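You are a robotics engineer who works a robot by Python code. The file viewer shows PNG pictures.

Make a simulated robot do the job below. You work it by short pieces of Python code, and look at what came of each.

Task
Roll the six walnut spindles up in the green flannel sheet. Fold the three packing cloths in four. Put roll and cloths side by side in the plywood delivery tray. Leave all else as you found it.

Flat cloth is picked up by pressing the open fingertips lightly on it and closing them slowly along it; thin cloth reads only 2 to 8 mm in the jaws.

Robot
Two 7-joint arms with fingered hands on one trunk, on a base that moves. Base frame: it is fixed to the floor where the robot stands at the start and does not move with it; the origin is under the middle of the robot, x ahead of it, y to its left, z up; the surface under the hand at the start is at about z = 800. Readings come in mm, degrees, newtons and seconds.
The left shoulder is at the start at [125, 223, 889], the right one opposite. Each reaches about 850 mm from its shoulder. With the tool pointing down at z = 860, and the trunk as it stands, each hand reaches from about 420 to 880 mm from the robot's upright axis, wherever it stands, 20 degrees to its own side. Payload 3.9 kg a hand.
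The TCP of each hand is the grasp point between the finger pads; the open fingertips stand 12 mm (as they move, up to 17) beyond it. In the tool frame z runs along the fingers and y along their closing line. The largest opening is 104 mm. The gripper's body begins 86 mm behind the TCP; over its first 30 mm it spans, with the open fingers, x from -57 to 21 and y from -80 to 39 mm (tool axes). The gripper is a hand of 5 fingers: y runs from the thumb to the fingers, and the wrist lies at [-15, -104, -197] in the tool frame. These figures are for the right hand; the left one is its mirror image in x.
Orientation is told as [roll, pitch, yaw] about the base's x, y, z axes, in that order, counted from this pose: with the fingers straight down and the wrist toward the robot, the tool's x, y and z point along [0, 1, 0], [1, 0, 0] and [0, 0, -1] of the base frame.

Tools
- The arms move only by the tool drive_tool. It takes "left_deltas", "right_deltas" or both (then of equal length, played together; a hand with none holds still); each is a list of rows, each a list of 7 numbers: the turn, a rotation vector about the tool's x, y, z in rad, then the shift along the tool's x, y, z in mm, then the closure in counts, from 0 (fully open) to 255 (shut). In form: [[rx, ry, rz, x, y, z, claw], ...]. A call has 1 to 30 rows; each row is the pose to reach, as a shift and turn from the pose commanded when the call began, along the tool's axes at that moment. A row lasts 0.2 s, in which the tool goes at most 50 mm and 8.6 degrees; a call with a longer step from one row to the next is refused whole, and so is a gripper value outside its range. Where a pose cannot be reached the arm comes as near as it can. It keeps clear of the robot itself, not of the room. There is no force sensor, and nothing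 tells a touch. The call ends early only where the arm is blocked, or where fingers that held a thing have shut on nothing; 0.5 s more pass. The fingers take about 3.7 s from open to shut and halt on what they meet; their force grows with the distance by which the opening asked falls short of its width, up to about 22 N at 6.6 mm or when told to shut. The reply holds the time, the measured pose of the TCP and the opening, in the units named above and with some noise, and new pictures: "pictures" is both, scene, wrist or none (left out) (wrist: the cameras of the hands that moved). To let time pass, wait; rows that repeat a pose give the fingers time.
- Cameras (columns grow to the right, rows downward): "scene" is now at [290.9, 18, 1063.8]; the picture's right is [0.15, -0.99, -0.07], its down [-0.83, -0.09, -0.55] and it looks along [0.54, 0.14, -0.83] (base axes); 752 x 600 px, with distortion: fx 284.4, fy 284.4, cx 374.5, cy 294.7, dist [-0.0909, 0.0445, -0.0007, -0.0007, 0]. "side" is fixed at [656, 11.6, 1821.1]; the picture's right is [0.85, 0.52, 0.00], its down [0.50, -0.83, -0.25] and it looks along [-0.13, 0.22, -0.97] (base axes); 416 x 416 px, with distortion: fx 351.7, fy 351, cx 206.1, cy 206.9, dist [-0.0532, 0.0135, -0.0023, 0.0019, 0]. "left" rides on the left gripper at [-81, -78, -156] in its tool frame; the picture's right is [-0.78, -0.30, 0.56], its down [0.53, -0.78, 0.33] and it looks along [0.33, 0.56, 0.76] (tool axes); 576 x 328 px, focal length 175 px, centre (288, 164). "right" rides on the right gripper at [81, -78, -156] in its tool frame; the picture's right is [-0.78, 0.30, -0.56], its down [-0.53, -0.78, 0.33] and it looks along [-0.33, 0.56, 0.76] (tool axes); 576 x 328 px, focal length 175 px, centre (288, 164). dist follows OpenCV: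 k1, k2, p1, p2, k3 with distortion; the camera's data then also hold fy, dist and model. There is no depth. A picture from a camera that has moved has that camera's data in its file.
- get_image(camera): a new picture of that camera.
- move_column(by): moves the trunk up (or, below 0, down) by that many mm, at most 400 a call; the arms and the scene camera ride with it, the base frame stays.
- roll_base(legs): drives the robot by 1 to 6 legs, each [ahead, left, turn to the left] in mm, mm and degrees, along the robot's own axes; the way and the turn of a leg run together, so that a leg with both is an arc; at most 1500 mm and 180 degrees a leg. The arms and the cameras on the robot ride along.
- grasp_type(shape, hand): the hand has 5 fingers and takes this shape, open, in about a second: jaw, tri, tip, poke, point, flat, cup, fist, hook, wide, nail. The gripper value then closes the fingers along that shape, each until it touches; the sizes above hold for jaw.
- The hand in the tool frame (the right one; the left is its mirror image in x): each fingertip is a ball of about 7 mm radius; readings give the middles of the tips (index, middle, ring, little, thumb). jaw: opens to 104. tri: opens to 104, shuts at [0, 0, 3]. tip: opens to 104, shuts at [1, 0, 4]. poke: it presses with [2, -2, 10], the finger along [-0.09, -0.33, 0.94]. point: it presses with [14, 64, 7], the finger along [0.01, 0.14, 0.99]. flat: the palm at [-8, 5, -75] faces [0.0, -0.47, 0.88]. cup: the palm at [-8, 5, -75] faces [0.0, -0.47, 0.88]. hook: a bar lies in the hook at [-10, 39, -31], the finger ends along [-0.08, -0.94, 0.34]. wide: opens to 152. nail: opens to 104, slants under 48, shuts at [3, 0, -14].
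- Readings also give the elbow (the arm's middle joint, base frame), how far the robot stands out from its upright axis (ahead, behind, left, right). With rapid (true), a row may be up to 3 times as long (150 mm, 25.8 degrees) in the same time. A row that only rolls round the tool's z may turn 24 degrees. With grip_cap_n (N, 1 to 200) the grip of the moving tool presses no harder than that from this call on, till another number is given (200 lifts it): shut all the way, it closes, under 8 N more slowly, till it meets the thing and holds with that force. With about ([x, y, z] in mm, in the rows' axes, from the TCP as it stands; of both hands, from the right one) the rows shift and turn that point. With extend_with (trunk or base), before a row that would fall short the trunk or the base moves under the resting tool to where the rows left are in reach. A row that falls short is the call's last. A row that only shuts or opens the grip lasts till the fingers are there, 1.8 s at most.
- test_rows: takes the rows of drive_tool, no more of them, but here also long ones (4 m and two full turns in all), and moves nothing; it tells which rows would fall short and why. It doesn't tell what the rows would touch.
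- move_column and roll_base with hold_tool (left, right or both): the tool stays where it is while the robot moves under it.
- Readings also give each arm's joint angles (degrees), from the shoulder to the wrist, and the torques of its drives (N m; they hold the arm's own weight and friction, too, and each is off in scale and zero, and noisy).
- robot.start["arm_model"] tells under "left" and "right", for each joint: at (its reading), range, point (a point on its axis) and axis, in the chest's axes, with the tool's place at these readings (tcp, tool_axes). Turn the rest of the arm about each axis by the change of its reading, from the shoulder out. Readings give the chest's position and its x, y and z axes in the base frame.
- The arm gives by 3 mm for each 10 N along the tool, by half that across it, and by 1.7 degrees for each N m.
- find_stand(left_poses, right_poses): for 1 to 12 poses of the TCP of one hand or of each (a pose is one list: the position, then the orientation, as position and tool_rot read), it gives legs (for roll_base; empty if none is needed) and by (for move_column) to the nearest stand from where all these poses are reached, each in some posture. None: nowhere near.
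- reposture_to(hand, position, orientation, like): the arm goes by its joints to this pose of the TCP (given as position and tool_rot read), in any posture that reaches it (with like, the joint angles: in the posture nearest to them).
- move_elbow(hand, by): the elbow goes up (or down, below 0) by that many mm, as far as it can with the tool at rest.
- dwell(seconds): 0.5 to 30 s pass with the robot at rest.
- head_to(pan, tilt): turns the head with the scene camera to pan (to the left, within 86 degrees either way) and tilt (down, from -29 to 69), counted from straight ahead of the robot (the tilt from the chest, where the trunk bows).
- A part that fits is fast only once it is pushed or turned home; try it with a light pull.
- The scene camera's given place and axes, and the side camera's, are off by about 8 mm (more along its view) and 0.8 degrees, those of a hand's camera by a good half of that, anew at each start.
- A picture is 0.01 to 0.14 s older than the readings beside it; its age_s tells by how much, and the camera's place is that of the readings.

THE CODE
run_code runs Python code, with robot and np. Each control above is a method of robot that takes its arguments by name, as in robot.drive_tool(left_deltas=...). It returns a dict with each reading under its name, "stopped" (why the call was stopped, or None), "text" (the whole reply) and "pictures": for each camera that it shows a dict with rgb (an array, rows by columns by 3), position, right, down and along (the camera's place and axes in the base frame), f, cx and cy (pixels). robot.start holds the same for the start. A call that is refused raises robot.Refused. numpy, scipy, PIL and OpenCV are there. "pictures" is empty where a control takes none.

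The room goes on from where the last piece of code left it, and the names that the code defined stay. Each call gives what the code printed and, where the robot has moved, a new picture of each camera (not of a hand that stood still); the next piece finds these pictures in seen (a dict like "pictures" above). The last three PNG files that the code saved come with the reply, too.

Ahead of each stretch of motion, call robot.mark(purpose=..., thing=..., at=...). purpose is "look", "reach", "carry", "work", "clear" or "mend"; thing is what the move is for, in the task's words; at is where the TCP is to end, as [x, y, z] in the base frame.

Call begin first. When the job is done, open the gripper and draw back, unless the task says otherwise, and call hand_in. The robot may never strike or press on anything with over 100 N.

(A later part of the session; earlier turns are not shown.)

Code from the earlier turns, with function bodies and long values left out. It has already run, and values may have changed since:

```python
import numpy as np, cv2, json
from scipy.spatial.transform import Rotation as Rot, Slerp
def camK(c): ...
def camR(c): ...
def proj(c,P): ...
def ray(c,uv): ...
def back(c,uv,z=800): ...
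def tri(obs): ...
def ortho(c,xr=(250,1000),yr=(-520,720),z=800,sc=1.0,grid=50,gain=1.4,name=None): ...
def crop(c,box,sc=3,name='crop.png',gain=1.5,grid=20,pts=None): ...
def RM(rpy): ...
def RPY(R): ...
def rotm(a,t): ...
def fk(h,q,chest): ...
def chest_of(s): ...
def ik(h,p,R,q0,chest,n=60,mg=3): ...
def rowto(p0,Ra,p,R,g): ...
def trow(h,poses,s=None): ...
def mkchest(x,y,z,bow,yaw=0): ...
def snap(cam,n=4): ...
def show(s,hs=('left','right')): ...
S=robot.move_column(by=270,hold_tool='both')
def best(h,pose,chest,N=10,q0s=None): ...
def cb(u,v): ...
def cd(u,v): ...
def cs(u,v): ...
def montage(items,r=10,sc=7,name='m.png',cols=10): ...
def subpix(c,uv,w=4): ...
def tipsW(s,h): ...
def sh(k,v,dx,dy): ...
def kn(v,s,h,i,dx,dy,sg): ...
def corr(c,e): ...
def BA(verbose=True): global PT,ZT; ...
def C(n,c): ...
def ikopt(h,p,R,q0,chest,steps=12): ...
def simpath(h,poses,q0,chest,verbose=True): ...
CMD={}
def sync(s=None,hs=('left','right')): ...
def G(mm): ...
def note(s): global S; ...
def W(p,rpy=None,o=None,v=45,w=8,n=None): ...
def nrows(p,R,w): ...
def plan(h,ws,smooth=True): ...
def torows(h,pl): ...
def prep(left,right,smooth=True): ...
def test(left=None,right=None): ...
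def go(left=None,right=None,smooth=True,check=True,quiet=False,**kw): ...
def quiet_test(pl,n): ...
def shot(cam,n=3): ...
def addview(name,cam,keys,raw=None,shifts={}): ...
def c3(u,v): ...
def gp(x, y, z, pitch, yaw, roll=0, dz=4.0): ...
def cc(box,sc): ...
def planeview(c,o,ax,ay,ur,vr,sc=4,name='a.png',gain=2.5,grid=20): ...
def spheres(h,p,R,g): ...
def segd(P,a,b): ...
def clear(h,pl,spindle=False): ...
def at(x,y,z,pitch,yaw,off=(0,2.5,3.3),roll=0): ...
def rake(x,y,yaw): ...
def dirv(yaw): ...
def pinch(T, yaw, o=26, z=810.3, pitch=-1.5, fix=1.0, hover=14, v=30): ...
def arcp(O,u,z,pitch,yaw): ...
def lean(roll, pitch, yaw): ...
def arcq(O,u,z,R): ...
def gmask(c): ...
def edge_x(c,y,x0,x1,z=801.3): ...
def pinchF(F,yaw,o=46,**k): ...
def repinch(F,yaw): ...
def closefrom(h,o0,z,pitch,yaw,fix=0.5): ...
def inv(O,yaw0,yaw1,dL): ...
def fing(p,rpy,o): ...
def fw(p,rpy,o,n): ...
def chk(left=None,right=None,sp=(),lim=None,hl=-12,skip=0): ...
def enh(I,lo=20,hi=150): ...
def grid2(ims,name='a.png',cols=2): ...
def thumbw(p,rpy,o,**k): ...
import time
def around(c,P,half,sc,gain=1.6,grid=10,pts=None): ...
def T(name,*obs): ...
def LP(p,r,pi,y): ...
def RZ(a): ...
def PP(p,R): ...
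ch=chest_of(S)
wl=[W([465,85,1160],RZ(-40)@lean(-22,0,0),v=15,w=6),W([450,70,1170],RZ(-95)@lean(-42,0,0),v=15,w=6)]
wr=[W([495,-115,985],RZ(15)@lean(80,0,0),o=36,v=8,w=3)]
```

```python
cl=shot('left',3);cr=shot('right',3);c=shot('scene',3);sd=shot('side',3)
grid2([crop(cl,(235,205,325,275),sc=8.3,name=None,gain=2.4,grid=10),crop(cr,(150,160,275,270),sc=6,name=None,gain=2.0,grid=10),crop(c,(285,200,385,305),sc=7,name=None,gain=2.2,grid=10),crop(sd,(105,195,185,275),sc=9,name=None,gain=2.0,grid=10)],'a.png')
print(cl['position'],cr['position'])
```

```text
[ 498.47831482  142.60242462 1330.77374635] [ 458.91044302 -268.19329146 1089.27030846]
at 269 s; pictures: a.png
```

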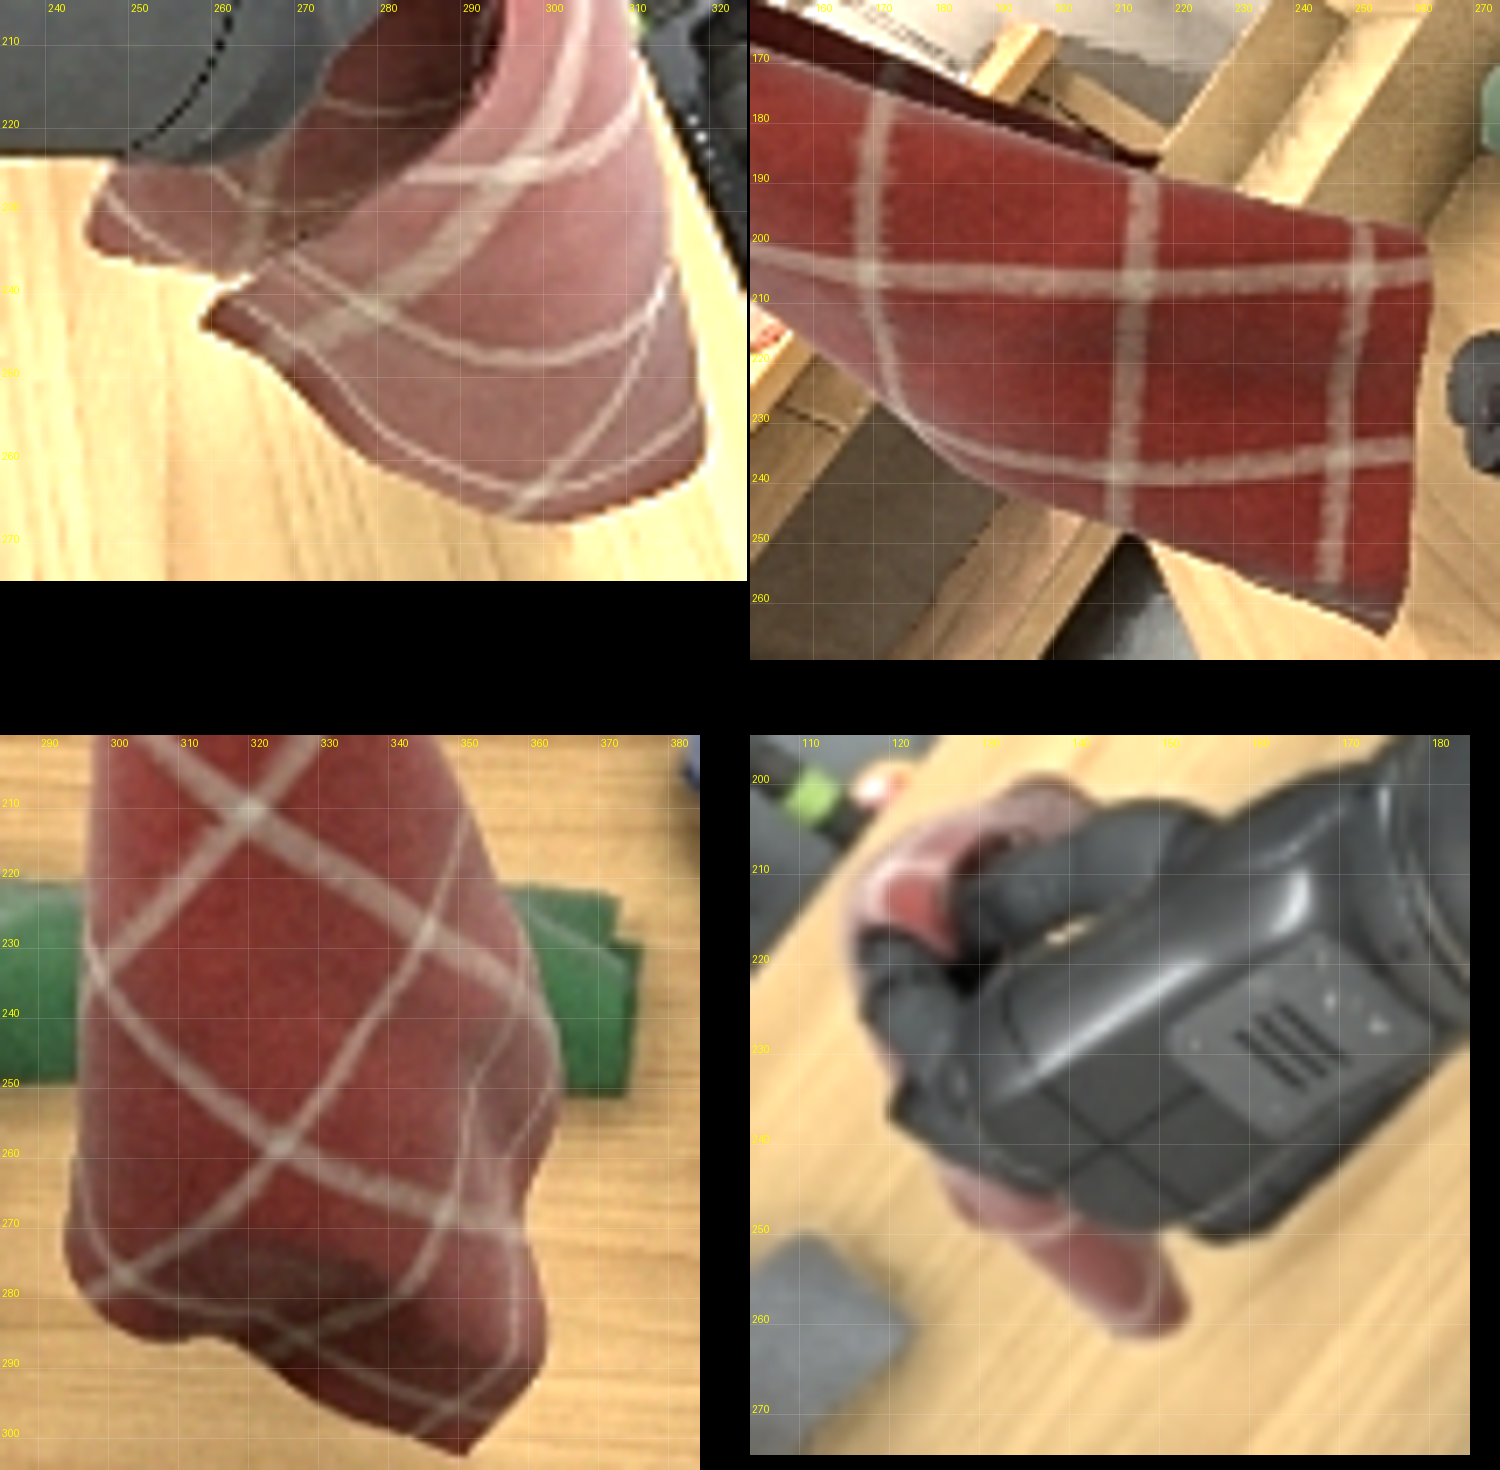

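```python
p2=T('P2',(cl,(258.3,243.3)),(cr,(218,186)))
p4=T('P4?',(cl,(245.5,234.5)),(cr,(262.5,198.5)))
q1=T('cross',(cr,(248,236)),(c,(357,271)))
q1=T('cross',(cr,(251,205.5)),(c,(361.5,252)))
q1=T('cross',(cr,(214,206.5)),(c,(358,238)))
q1=T('cross',(cr,(212,238)),(c,(349,268)))
q1=T('P3',(c,(351,302)),(cr,(255,265)))
def ray(c,uv,zs): return [back(c,uv,z).round(1).tolist() for z in zs]
print(ray(cl,(258.3,243.3),(1020,1000,980)))
print(ray(cl,(270.5,246.5),(1020,1000,980)))
print(ray(cl,(280,242),(1070,1050)))
print(ray(cl,(267,235.5),(1060,1040)))
print(ray(cl,(299,264),(990,970)))
print(ray(cl,(245.5,234.5),(940,920,900)))
```

```text
P2 [ 483.6   69.4 1002.9] [1.6, 1.6]
P4? [502.4  26.8 932.4] [0.2, 0.2]
cross [435.3  25.3 921.1] [1.1, 1.1]
cross [474.7  18.4 944. ] [7.3, 7.3]
cross [ 449.8   20.2 1002.1] [0.0, 0.0]
cross [407.2  36.5 970.9] [0.8, 0.8]
P3 [395.4  39.5 868.4] [0.9, 0.9]
Traceback (most recent call last):
  File "code89", line 9, in <module>
    print(ray(cl,(258.3,243.3),(1020,1000,980)))
          ~~~^^^^^^^^^^^^^^^^^^^^^^^^^^^^^^^^^^
  File "code89", line 8, in ray
    def ray(c,uv,zs): return [back(c,uv,z).round(1).tolist() for z in zs]
                              ~~~~^^^^^^^^
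  File "code2", line 27, in back
    r=ray(c,uv); t=(z-c['position'][2])/r[:,2]
TypeError: ray() missing 1 required positional argument: 'zs'
at 269 s; pictures: none, as the robot has not moved
```

```python
def ray(c,uv):
    uv=np.asarray(uv,float).reshape(-1,1,2)
    d=c.get('dist'); d=np.zeros(5) if d is None else np.asarray(d,float)
    n=cv2.undistortPointsIter(uv,camK(c),d,None,None,(cv2.TERM_CRITERIA_COUNT|cv2.TERM_CRITERIA_EPS,100,1e-9)).reshape(-1,2)
    v=np.c_[n,np.ones(len(n))]@camR(c)
    return v/np.linalg.norm(v,axis=1,keepdims=True)
def along(c,uv,zs): return [back(c,uv,z).round(1).tolist() for z in zs]
print('x3',along(cl,(270.5,246.5),(1020,1010,1000)))
print('x2',along(cl,(280,242),(1070,1060)))
print('edge at x2',along(cl,(268,235.5),(1070,1060)))
print('y1',along(cl,(299,264),(1000,980)))
print('bottom edge',along(cl,(280,260),(995,985)))
print(T('y2',(cl,(318,255.5)),(c,(301.5,277))))
print(T('edge',(cl,(268,235.5)),(cr,(175,171))))
print(tipsW(S,'left').round(1))
```

```text
x3 [[468.9, 85.0, 1020.0], [467.9, 83.1, 1010.0], [467.0, 81.3, 1000.0]]
x2 [[459.4, 93.5, 1070.0], [457.9, 91.7, 1060.0]]
edge at x2 [[472.2, 79.3, 1070.0], [471.2, 76.9, 1060.0]]
y1 [[431.5, 124.1, 1000.0], [427.5, 123.0, 980.0]]
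bottom edge [[458.4, 106.3, 995.0], [457.2, 105.2, 985.0]]
y2 [387.6 120.7 973.2] [2.7, 2.7]
[387.6284362  120.74358767 973.22025725]
edge [ 469.7   80.1 1073.2] [2.9, 2.9]
[ 469.65583185   80.11073579 1073.19483213]
[[ 443.5   64.2 1171.2]
 [ 456.4   65.1 1159.8]
 [ 471.8   67.8 1150.9]
 [ 489.9   64.  1150.9]
 [ 453.6   67.4 1170.6]]
at 269 s; pictures: none, as the robot has not moved
```

```python
Rg=RZ(43)@lean(76,0,0);Gp=np.array([473.3,79.7,1015.5])
wr=[W([515,-30,1015],RZ(32)@lean(78,0,0),o=32,v=25,w=6),W(Gp-42*Rg[:,2],Rg,o=32,v=18,w=6)]
if chk(right=wr):
    robot.mark(purpose="reach",thing="red packing cloth, second corner",at=Gp.tolist())
    go(right=wr,grip_cap_n=200)
    cl=shot('left',2);cr=shot('right',2)
    P=[p2,Gp]
    grid2([crop(cl,(200,180,325,305),sc=6,name=None,gain=2.2,grid=10,pts=P),crop(cr,(190,110,340,260),sc=5,name=None,gain=1.8,grid=10,pts=P)],'a.png')
```

```text
right {'tray': (250.7, 9), 'wall': (189.7, 9), 'table': (140.0, 1)}
hands 105 
9 rows: every row is in reach
right t 271.9 [501.6, 50.8, 1025.7] err [0.5 0.9 0. ] [76.0, 0.1, 43.1] open 33.3 q [56, 22, -54, 73, 125, -60, 8] tq [24.19, 0.26, 5.57, 4.88, 0.82, 0.33, -0.19]
at 272 s; pictures: scene, right, side, a.png
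```

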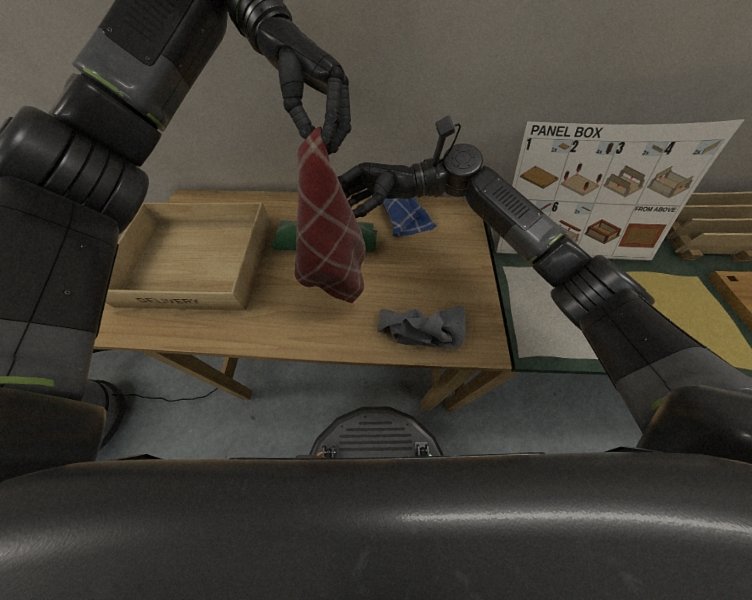

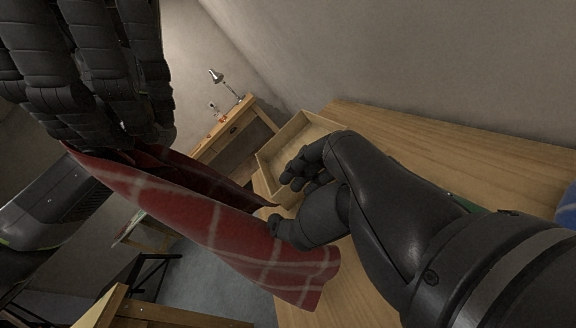

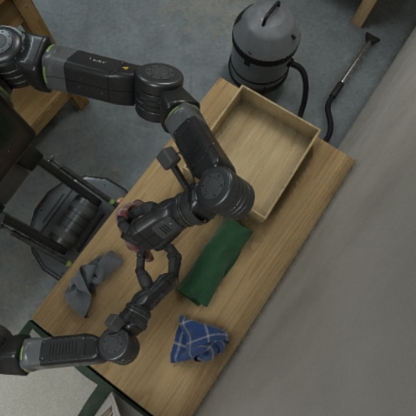

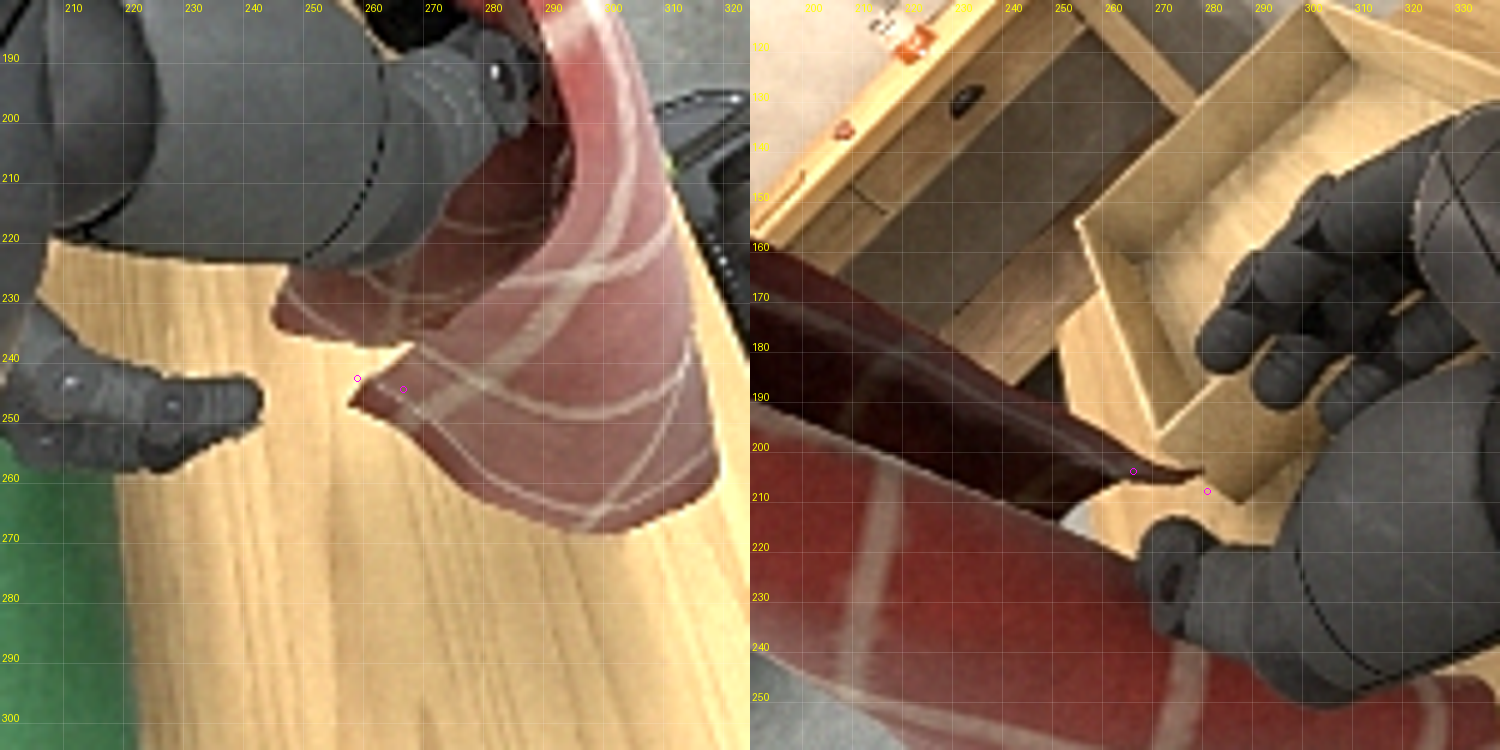

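```python
p2n=T('P2',(cl,(257.5,247)),(cr,(281,204)))
Gn=Gp+(p2n-p2)*np.array([0.8,0.8,0.5])
print(Gn)
wr=[W(Gn,Rg,o=30,v=11)]
if chk(right=wr):
    go(right=wr,grip_cap_n=200)
    go(right=[W(Gn,Rg,o=0,n=5),W(Gn,Rg,o=0,n=1)],smooth=False,grip_cap_n=200)
    cl=shot('left',2);cr=shot('right',2)
    grid2([crop(cl,(200,180,325,305),sc=6,name=None,gain=2.2,grid=10),crop(cr,(190,110,340,260),sc=5,name=None,gain=1.8,grid=10)],'a.png')
```

```text
P2 [ 487.    75.  1002.9] [1.1, 1.1]
[ 476.00619632   84.1177546  1015.49618184]
right {'tray': (217.3, 4), 'wall': (194.9, 1), 'table': (168.0, 4)}
hands 80 
4 rows: every row is in reach
right t 273.1 [476.3, 85.3, 1015.1] err [ 0.3  1.2 -0.4] [76.0, 0.1, 43.2] open 30.6 q [54, 20, -56, 78, 121, -54, 11] tq [23.24, -0.35, 4.97, 5.24, 0.7, 0.56, -0.14]
right t 276.6 [476.4, 85.1, 1015.0] err [ 0.4  1.  -0.5] [76.0, 0.1, 43.2] open 3.2 q [54, 20, -56, 78, 121, -55, 11] tq [23.64, -0.28, 5.35, 4.86, 0.67, 0.48, -0.12]
at 278 s; pictures: scene, right, side, a.png
```

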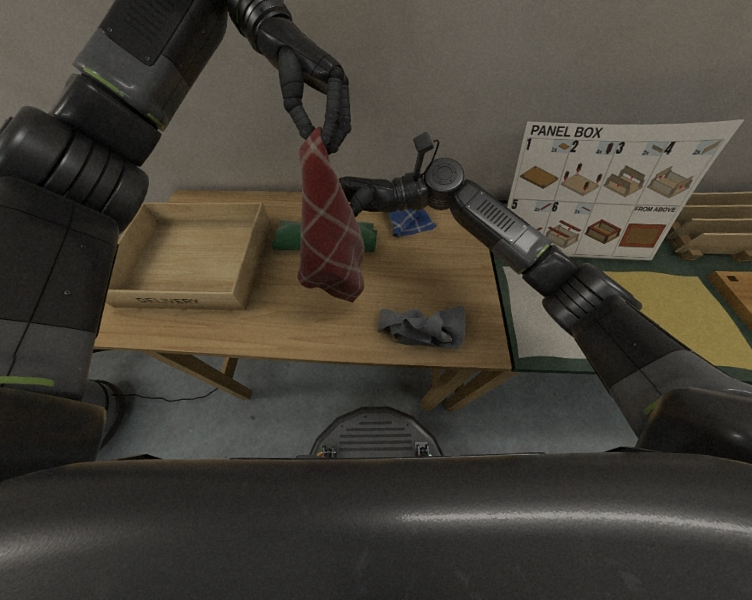

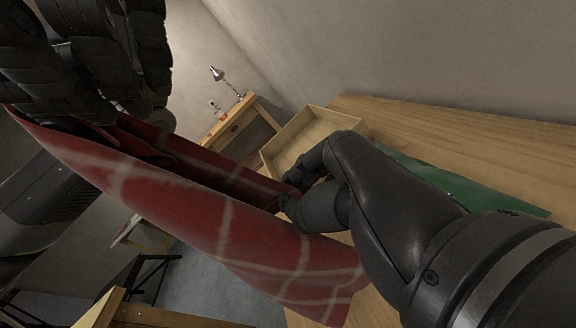

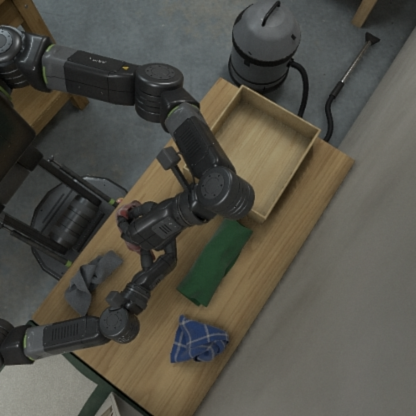

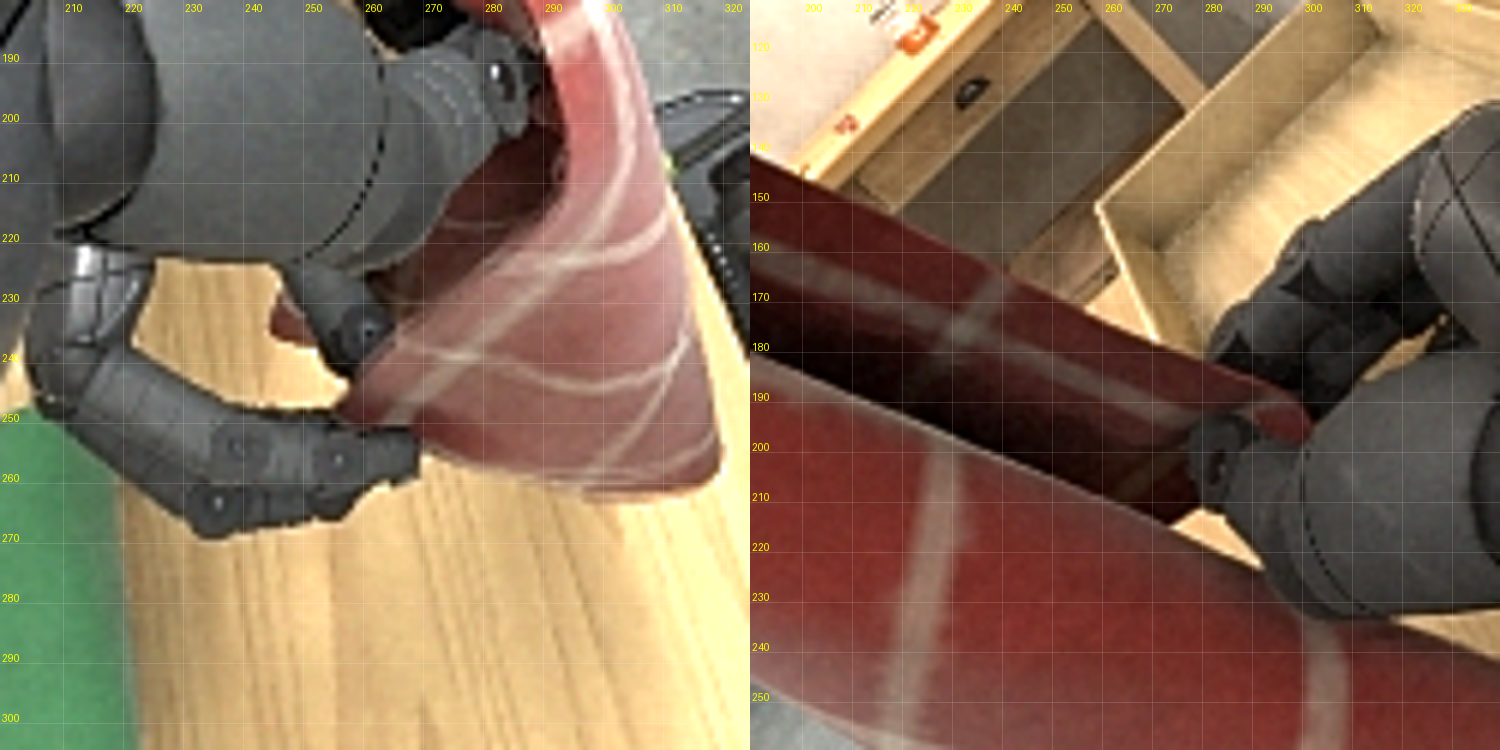

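```python
wl=[W([475,165,1165],RZ(-75)@lean(-44,0,0),n=6),W([520,238,1110],RZ(-50)@lean(-45,0,0),n=7)]
wr=[W([515,65,1045],RZ(28)@lean(50,0,0),n=6),W([520,40,1110],lean(15,0,10),n=7)]
if chk(left=wl,right=wr):
    robot.mark(purpose="work",thing="red packing cloth",at=[520,40,1110])
    go(left=wl,right=wr,grip_cap_n=200)
    time.sleep(2)
    cl=shot('left',1);cr=shot('right',1);c=shot('scene',1)
    crop(c,(190,110,420,310),sc=5,name='a.png',gain=2,grid=20)
    grid2([crop(cl,(200,100,450,328),sc=3,name=None,gain=1.7,grid=20),crop(cr,(100,60,350,328),sc=3,name=None,gain=1.6,grid=20)],'b.png')
```

```text
left {'tray': (207.3, 13), 'wall': (168.1, 1), 'table': (279.7, 13)}
right {'tray': (231.0, 1), 'wall': (220.5, 6), 'table': (172.2, 1)}
hands 90 
13 rows: every row is in reach
left t 281.0 [521.5, 239.8, 1109.6] err [ 1.5  1.8 -0.4] [-45.3, -0.2, -50.1] open 0.9 q [78, 47, -55, 63, 125, -95, -13] tq [16.4, 4.23, 5.95, 0.52, 0.34, 0.03, -0.12]
right t 281.0 [520.7, 42.2, 1110.2] err [0.7 2.2 0.2] [14.3, -2.5, 9.7] open 3.1 q [99, 22, -82, 102, 65, -75, 79] tq [24.67, 1.69, 6.09, -2.04, -0.95, -0.66, -0.18]
at 283 s; pictures: scene, right, left, side, a.png, b.png
```

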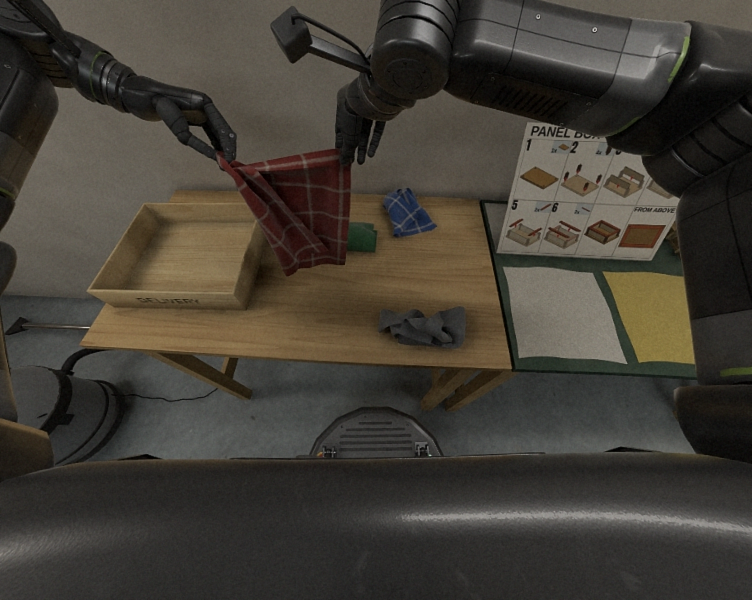

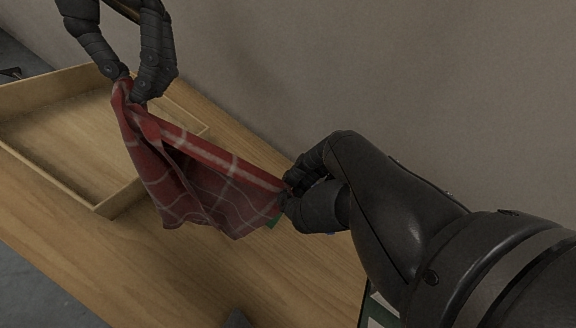

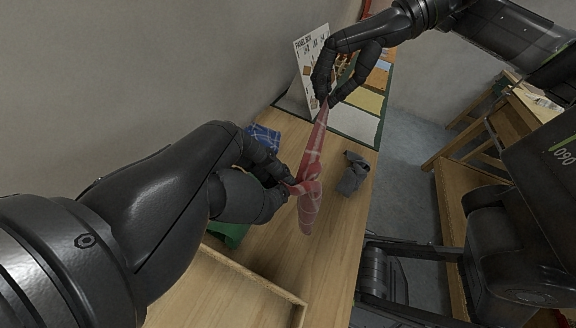

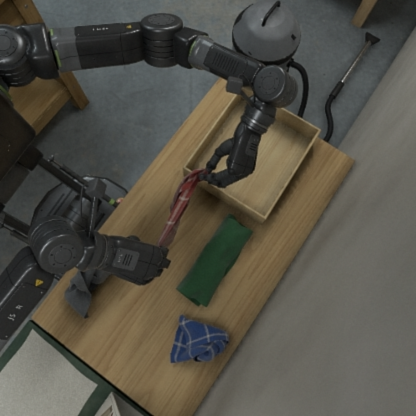

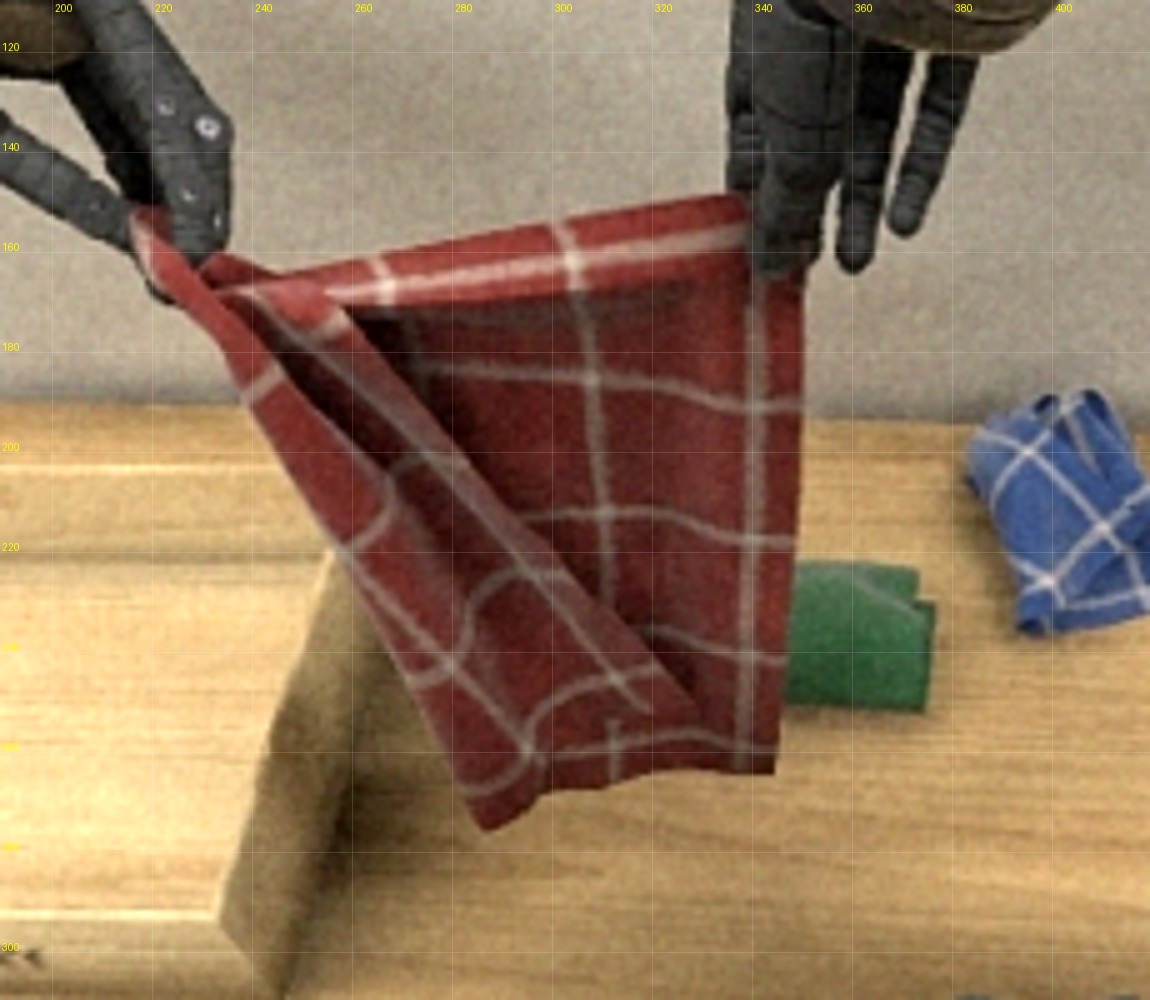

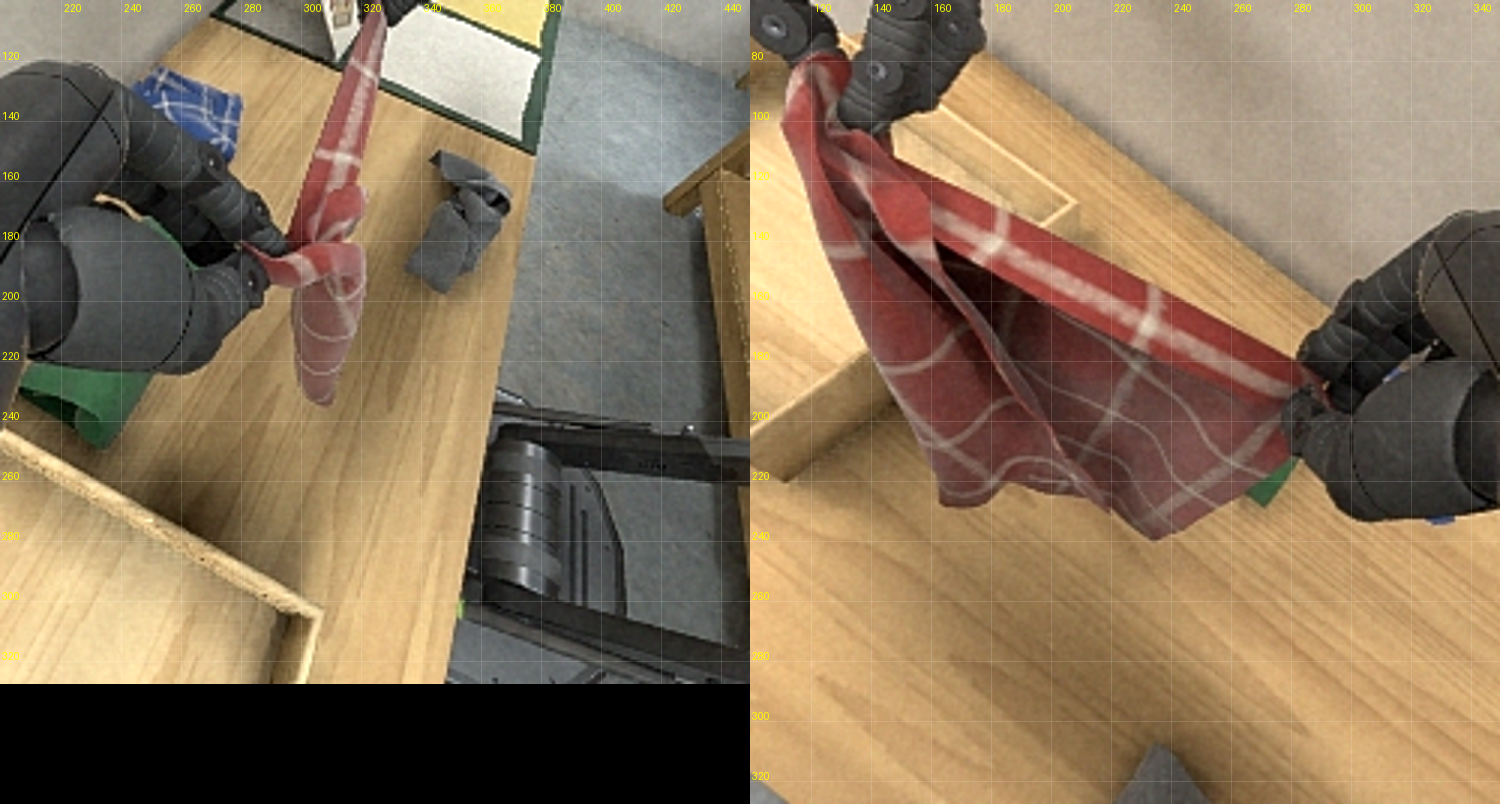

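```python
print(S['t'],S['left_position'],S['right_position'],CMD['left'][0],CMD['right'][0])
ch=chest_of(S)
RH=RZ(45)@lean(-32,0,0);H=np.array([500,50,1180.])
wr=[W([510,45,1150],RZ(28)@lean(-8,0,0),n=6),W(H,RH,n=6)]
wl=[W([540,215,1065],RZ(-45)@lean(-55,0,0),n=6),W([540,130,1008],RZ(-40)@lean(-65,0,0),n=6)]
simpath('right',[PP(H,RH),PP(H,RZ(75)@lean(-32,0,0))],S['right_joint angles'],ch)
simpath('left',[PP([540,130,1008],RZ(-40)@lean(-65,0,0)),PP([530,110,950],RZ(-55)@lean(-78,0,0))],S['left_joint angles'],ch)
print(chk(left=wl,right=wr))
```

```text
281.0 [521.5, 239.8, 1109.6] [520.7, 42.2, 1110.2] [ 520.  238. 1110.] [ 520.   40. 1110.]
r [np.float64(500.0), np.float64(50.0), np.float64(1180.0), -32.0, 0.0, 45.0] err 0 marg 32 dq 8 [123, 9, -96, 98, 74, -77, 38] [327, -260, 1368]
r [np.float64(500.0), np.float64(50.0), np.float64(1180.0), -32.0, 0.0, 75.0] err 0 marg 35 dq 10 [112, 20, -85, 103, 76, -65, 5] [342, -324, 1310]
l [540, 130, 1008, -65.0, 0.0, -40.0] err 0 marg 26 dq 6 [56, 35, -43, 63, 122, -80, -4] [282, 394, 1052]
l [530, 110, 950, -78.0, 0.0, -55.0] err 0 marg 9 dq 26 [66, 13, -48, 14, 125, -106, -27] [345, 278, 1072]
left {'tray': (127.8, 12), 'wall': (193.0, 10), 'table': (165.5, 12)}
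right {'tray': (328.5, 1), 'wall': (243.8, 1), 'table': (300.0, 1)}
hands 147 
12 rows: every row is in reach
True
at 283 s; pictures: scene, side
```

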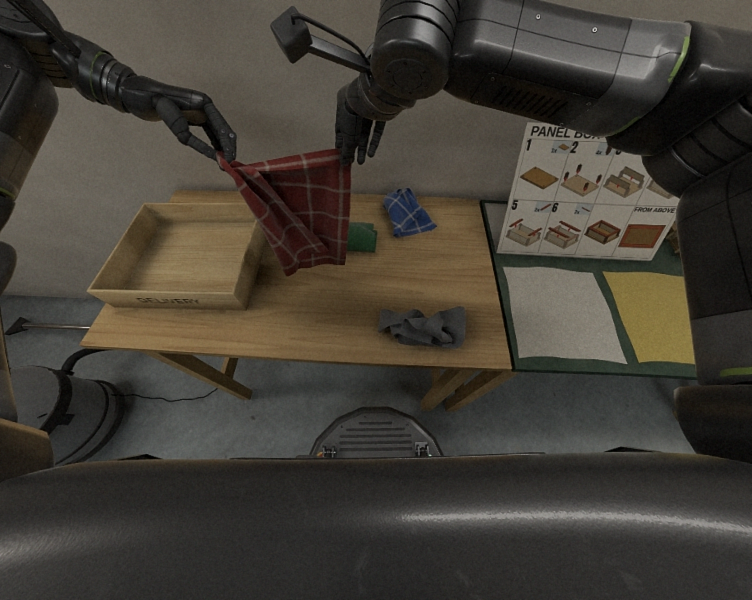

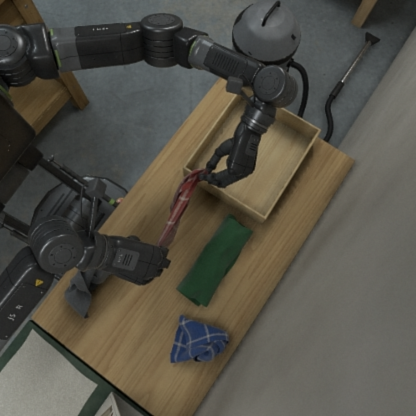

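```python
robot.mark(purpose="mend",thing="red packing cloth, twisted corner",at=[565,185,975])
go(left=wl,right=wr,grip_cap_n=200)
RL=RZ(-38)@lean(-72,0,0)
go(left=[W([540,130,1008],o=20,n=2),W([545,140,1005],o=36,n=2),W([570,195,975],RL,o=34,v=16)],grip_cap_n=200)
time.sleep(2.5)
cl=shot('left',1);cr=shot('right',1);c=shot('scene',1);sd=shot('side',1)
Pq=[500,60,1020]
grid2([crop(cl,(200,0,576,328),sc=2,name=None,gain=1.7,grid=20),around(c,Pq,94,4,gain=2,grid=20),around(sd,Pq,62,6,gain=1.8),around(cr,Pq,94,4,gain=1.7,grid=20)],'a.png')
```

```text
left t 285.7 [540.5, 132.5, 1009.1] err [0.5 2.5 1.1] [-65.2, -0.5, -39.9] open 0.9 q [62, 40, -56, 64, 133, -74, -8] tq [14.86, 3.66, 4.79, 0.81, -0.23, 0.3, -0.26]
right t 285.7 [500.0, 52.6, 1178.5] err [ 0.   2.6 -1.5] [-32.1, 0.4, 45.1] open 3.1 q [116, 9, -88, 98, 69, -85, 36] tq [23.92, 3.3, 6.72, -4.15, -1.3, 0.03, -0.1]
left t 289.7 [570.7, 196.2, 975.3] err [0.7 1.2 0.3] [-72.1, -0.1, -38.0] open 35.1 q [64, 32, -54, 34, 136, -91, -20] tq [18.2, 3.54, 4.51, 2.37, 1.11, 0.03, 0.02]
at 293 s; pictures: scene, right, left, side, a.png
```

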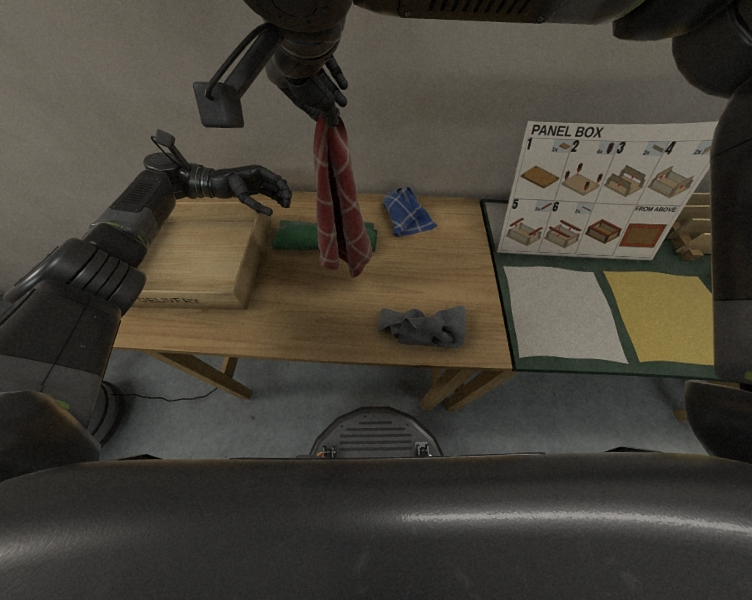

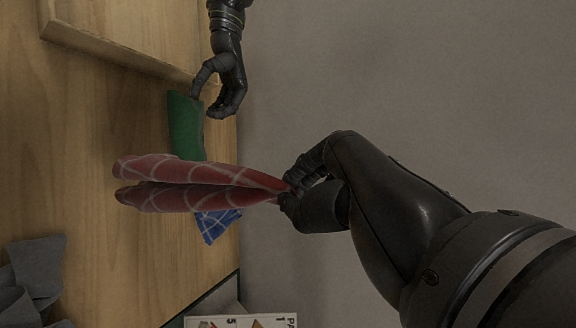

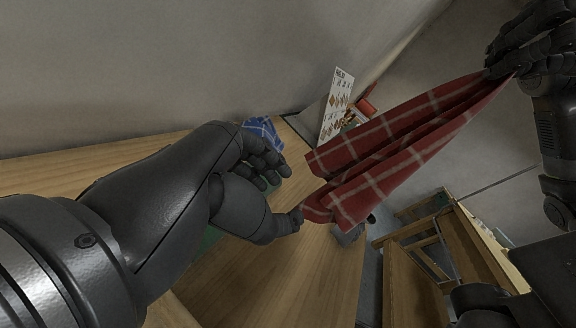

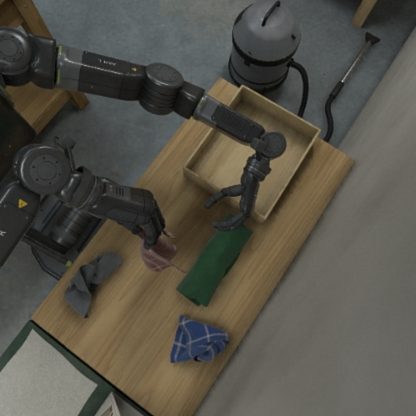

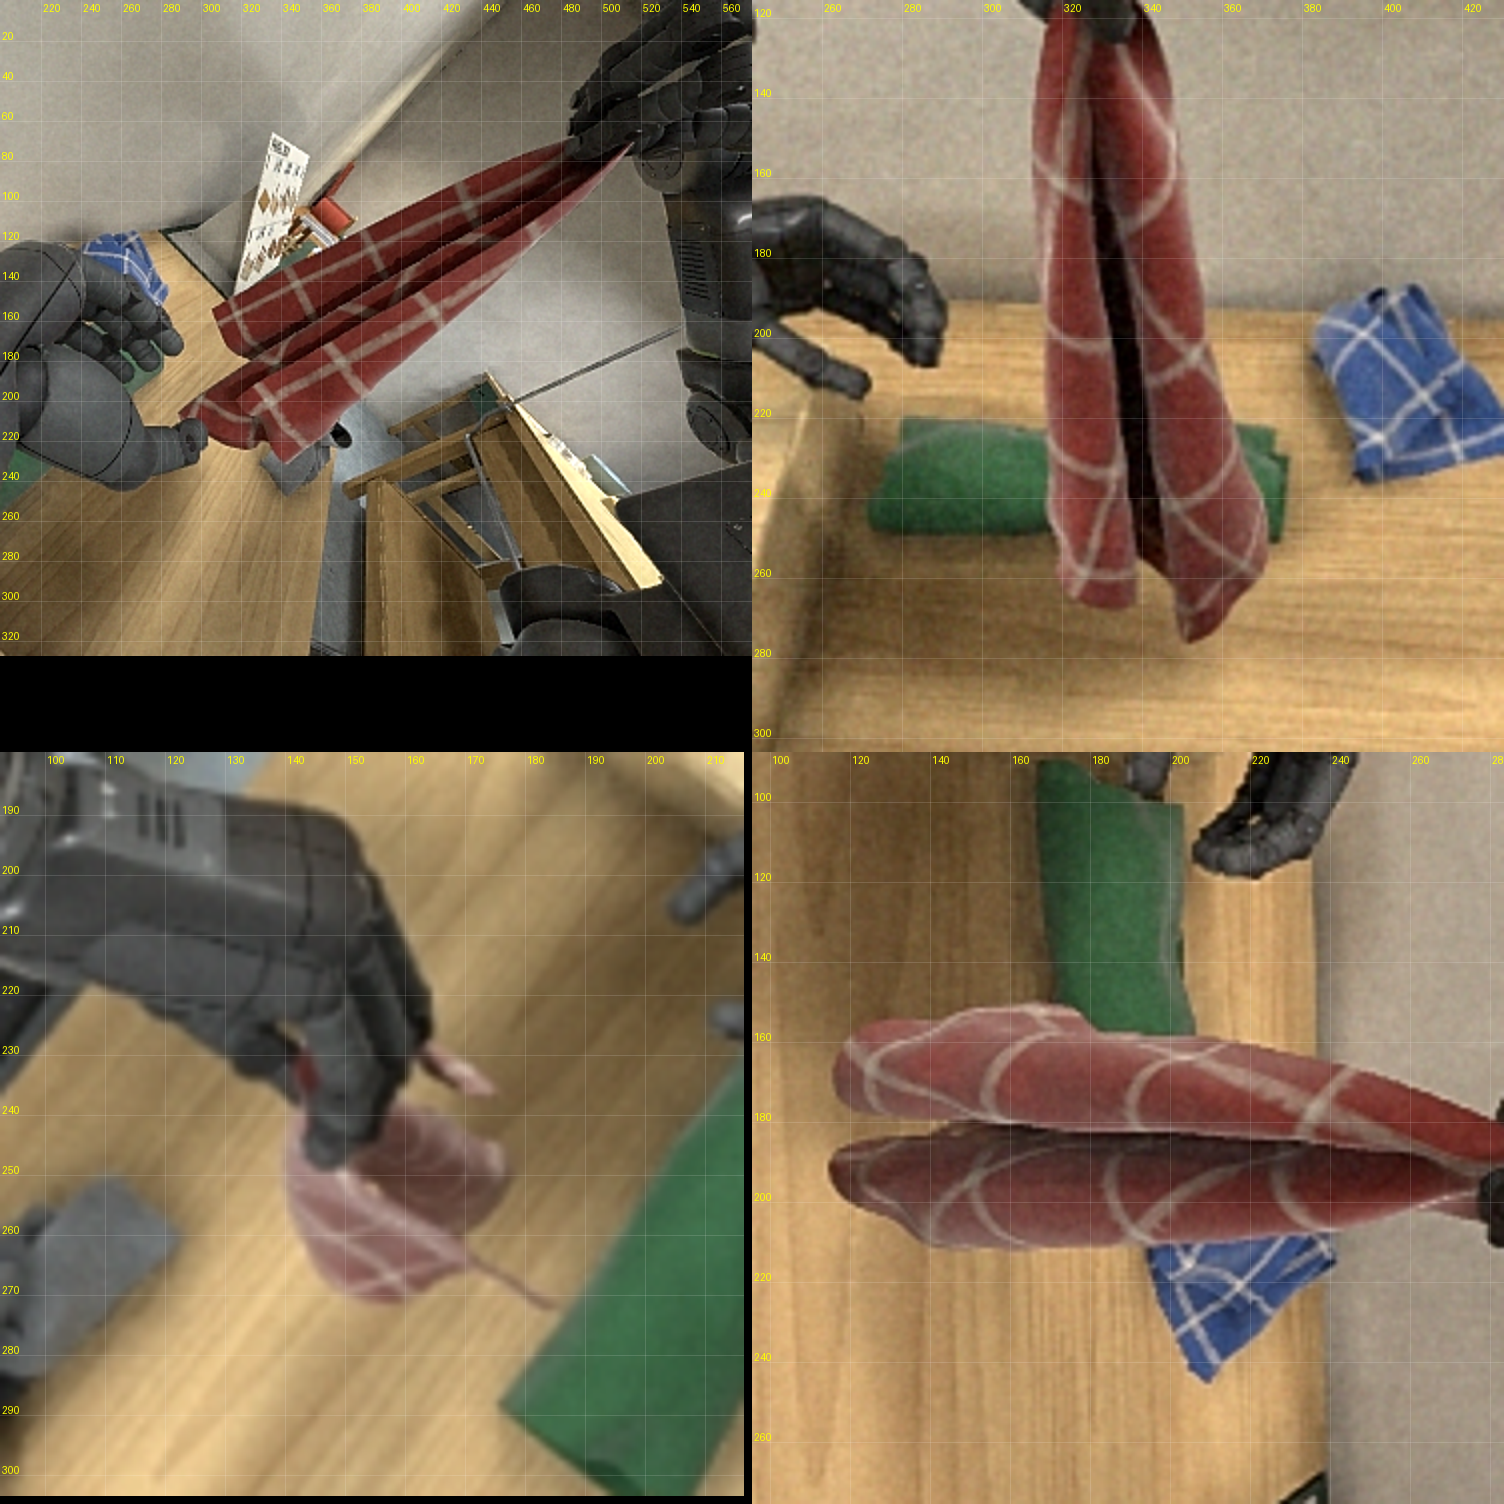

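```python
cl=shot('left',3);sd=shot('side',3);c=shot('scene',3)
grid2([crop(cl,(280,130,405,245),sc=6,name=None,gain=2.2,grid=10),crop(sd,(130,215,200,285),sc=10,name=None,gain=1.8,grid=10)],'a.png')
p1=T('P1',(cl,(323,203)),(sd,(175,236)))
p3=T('P3',(cl,(305,156)),(sd,(185,272)))
```

```text
P1 [515.2 104.8 936.1] [1.5, 1.5]
P3 [586.9  40.2 939.2] [0.5, 0.5]
at 294 s; pictures: a.png
```

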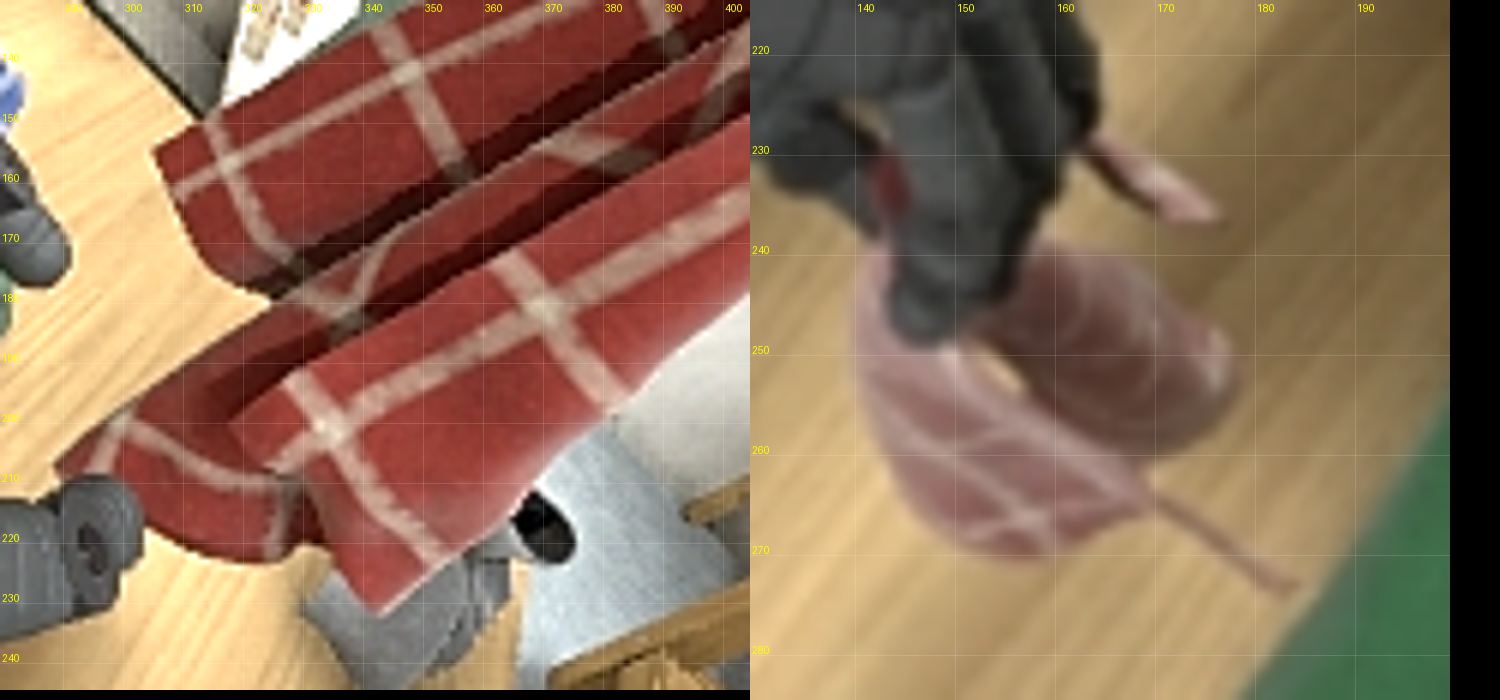

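```python
p1=T('P1',(cl,(317.3,200.3)),(sd,(176.5,236)))
H2=np.array([495,80,1185.]);RH2=RZ(95)@lean(-30,0,0)
p1e=H2+RZ(50)@(p1-np.array(S['right_position']));print(p1e)
RL=RZ(-40)@lean(-76,0,0)
wr=[W(H2,RH2,w=4.5)]
wl=[W(None,None,n=4),W(p1e+[0,0,12]-48*RL[:,2],RL,o=28,n=8)]
simpath('left',[PP(p1e+[0,0,12]+15*RL[:,2],RL)],S['left_joint angles'],ch)
if chk(left=wl,right=wr):
    robot.mark(purpose="reach",thing="red packing cloth, left corner",at=(p1e+[-8,-9,12]).tolist())
    go(left=wl,right=wr,grip_cap_n=200)
    time.sleep(2.5)
    cl=shot('left',2);cr=shot('right',2);c=shot('scene',2);sd=shot('side',2)
    P=[p1e]
    grid2([around(cl,p1e,62,6,gain=2,pts=P),around(c,p1e,47,8,gain=2,pts=P),around(sd,p1e,37,10,gain=1.8,pts=P),around(cr,p1e,47,8,gain=1.8,pts=P)],'a.png')
```

```text
P1 [521.2 106.5 933.5] [1.7, 1.7]
[467.00899408 131.02382502 938.75451196]
l [np.float64(457.6535830192544), np.float64(119.87448028171659), np.float64(947.1256835230225), -76.0, 0.0, -40.0] err 0 marg 29 dq 15 [35, 38, -33, 77, 125, -77, -4] [208, 407, 985]
left {'tray': (54.9, 12), 'wall': (169.5, 1), 'table': (114.9, 12)}
right {'tray': (357.1, 12), 'wall': (275.3, 1), 'table': (366.0, 1)}
hands 204 
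12 rows: every row is in reach
left t 297.4 [496.7, 167.3, 962.6] err [-0.2  0.6  0.2] [-76.0, -0.2, -39.8] open 29.0 q [50, 43, -52, 64, 141, -79, -13] tq [16.1, 4.47, 5.95, 1.92, 1.07, -0.08, -0.04]
right t 297.4 [495.6, 82.5, 1184.9] err [ 0.6  2.5 -0.1] [-30.0, 0.0, 95.0] open 2.9 q [105, 18, -77, 96, 89, -62, -22] tq [22.09, 0.04, 6.86, -2.89, -0.27, 0.94, -0.1]
at 299 s; pictures: scene, right, left, side, a.png
```

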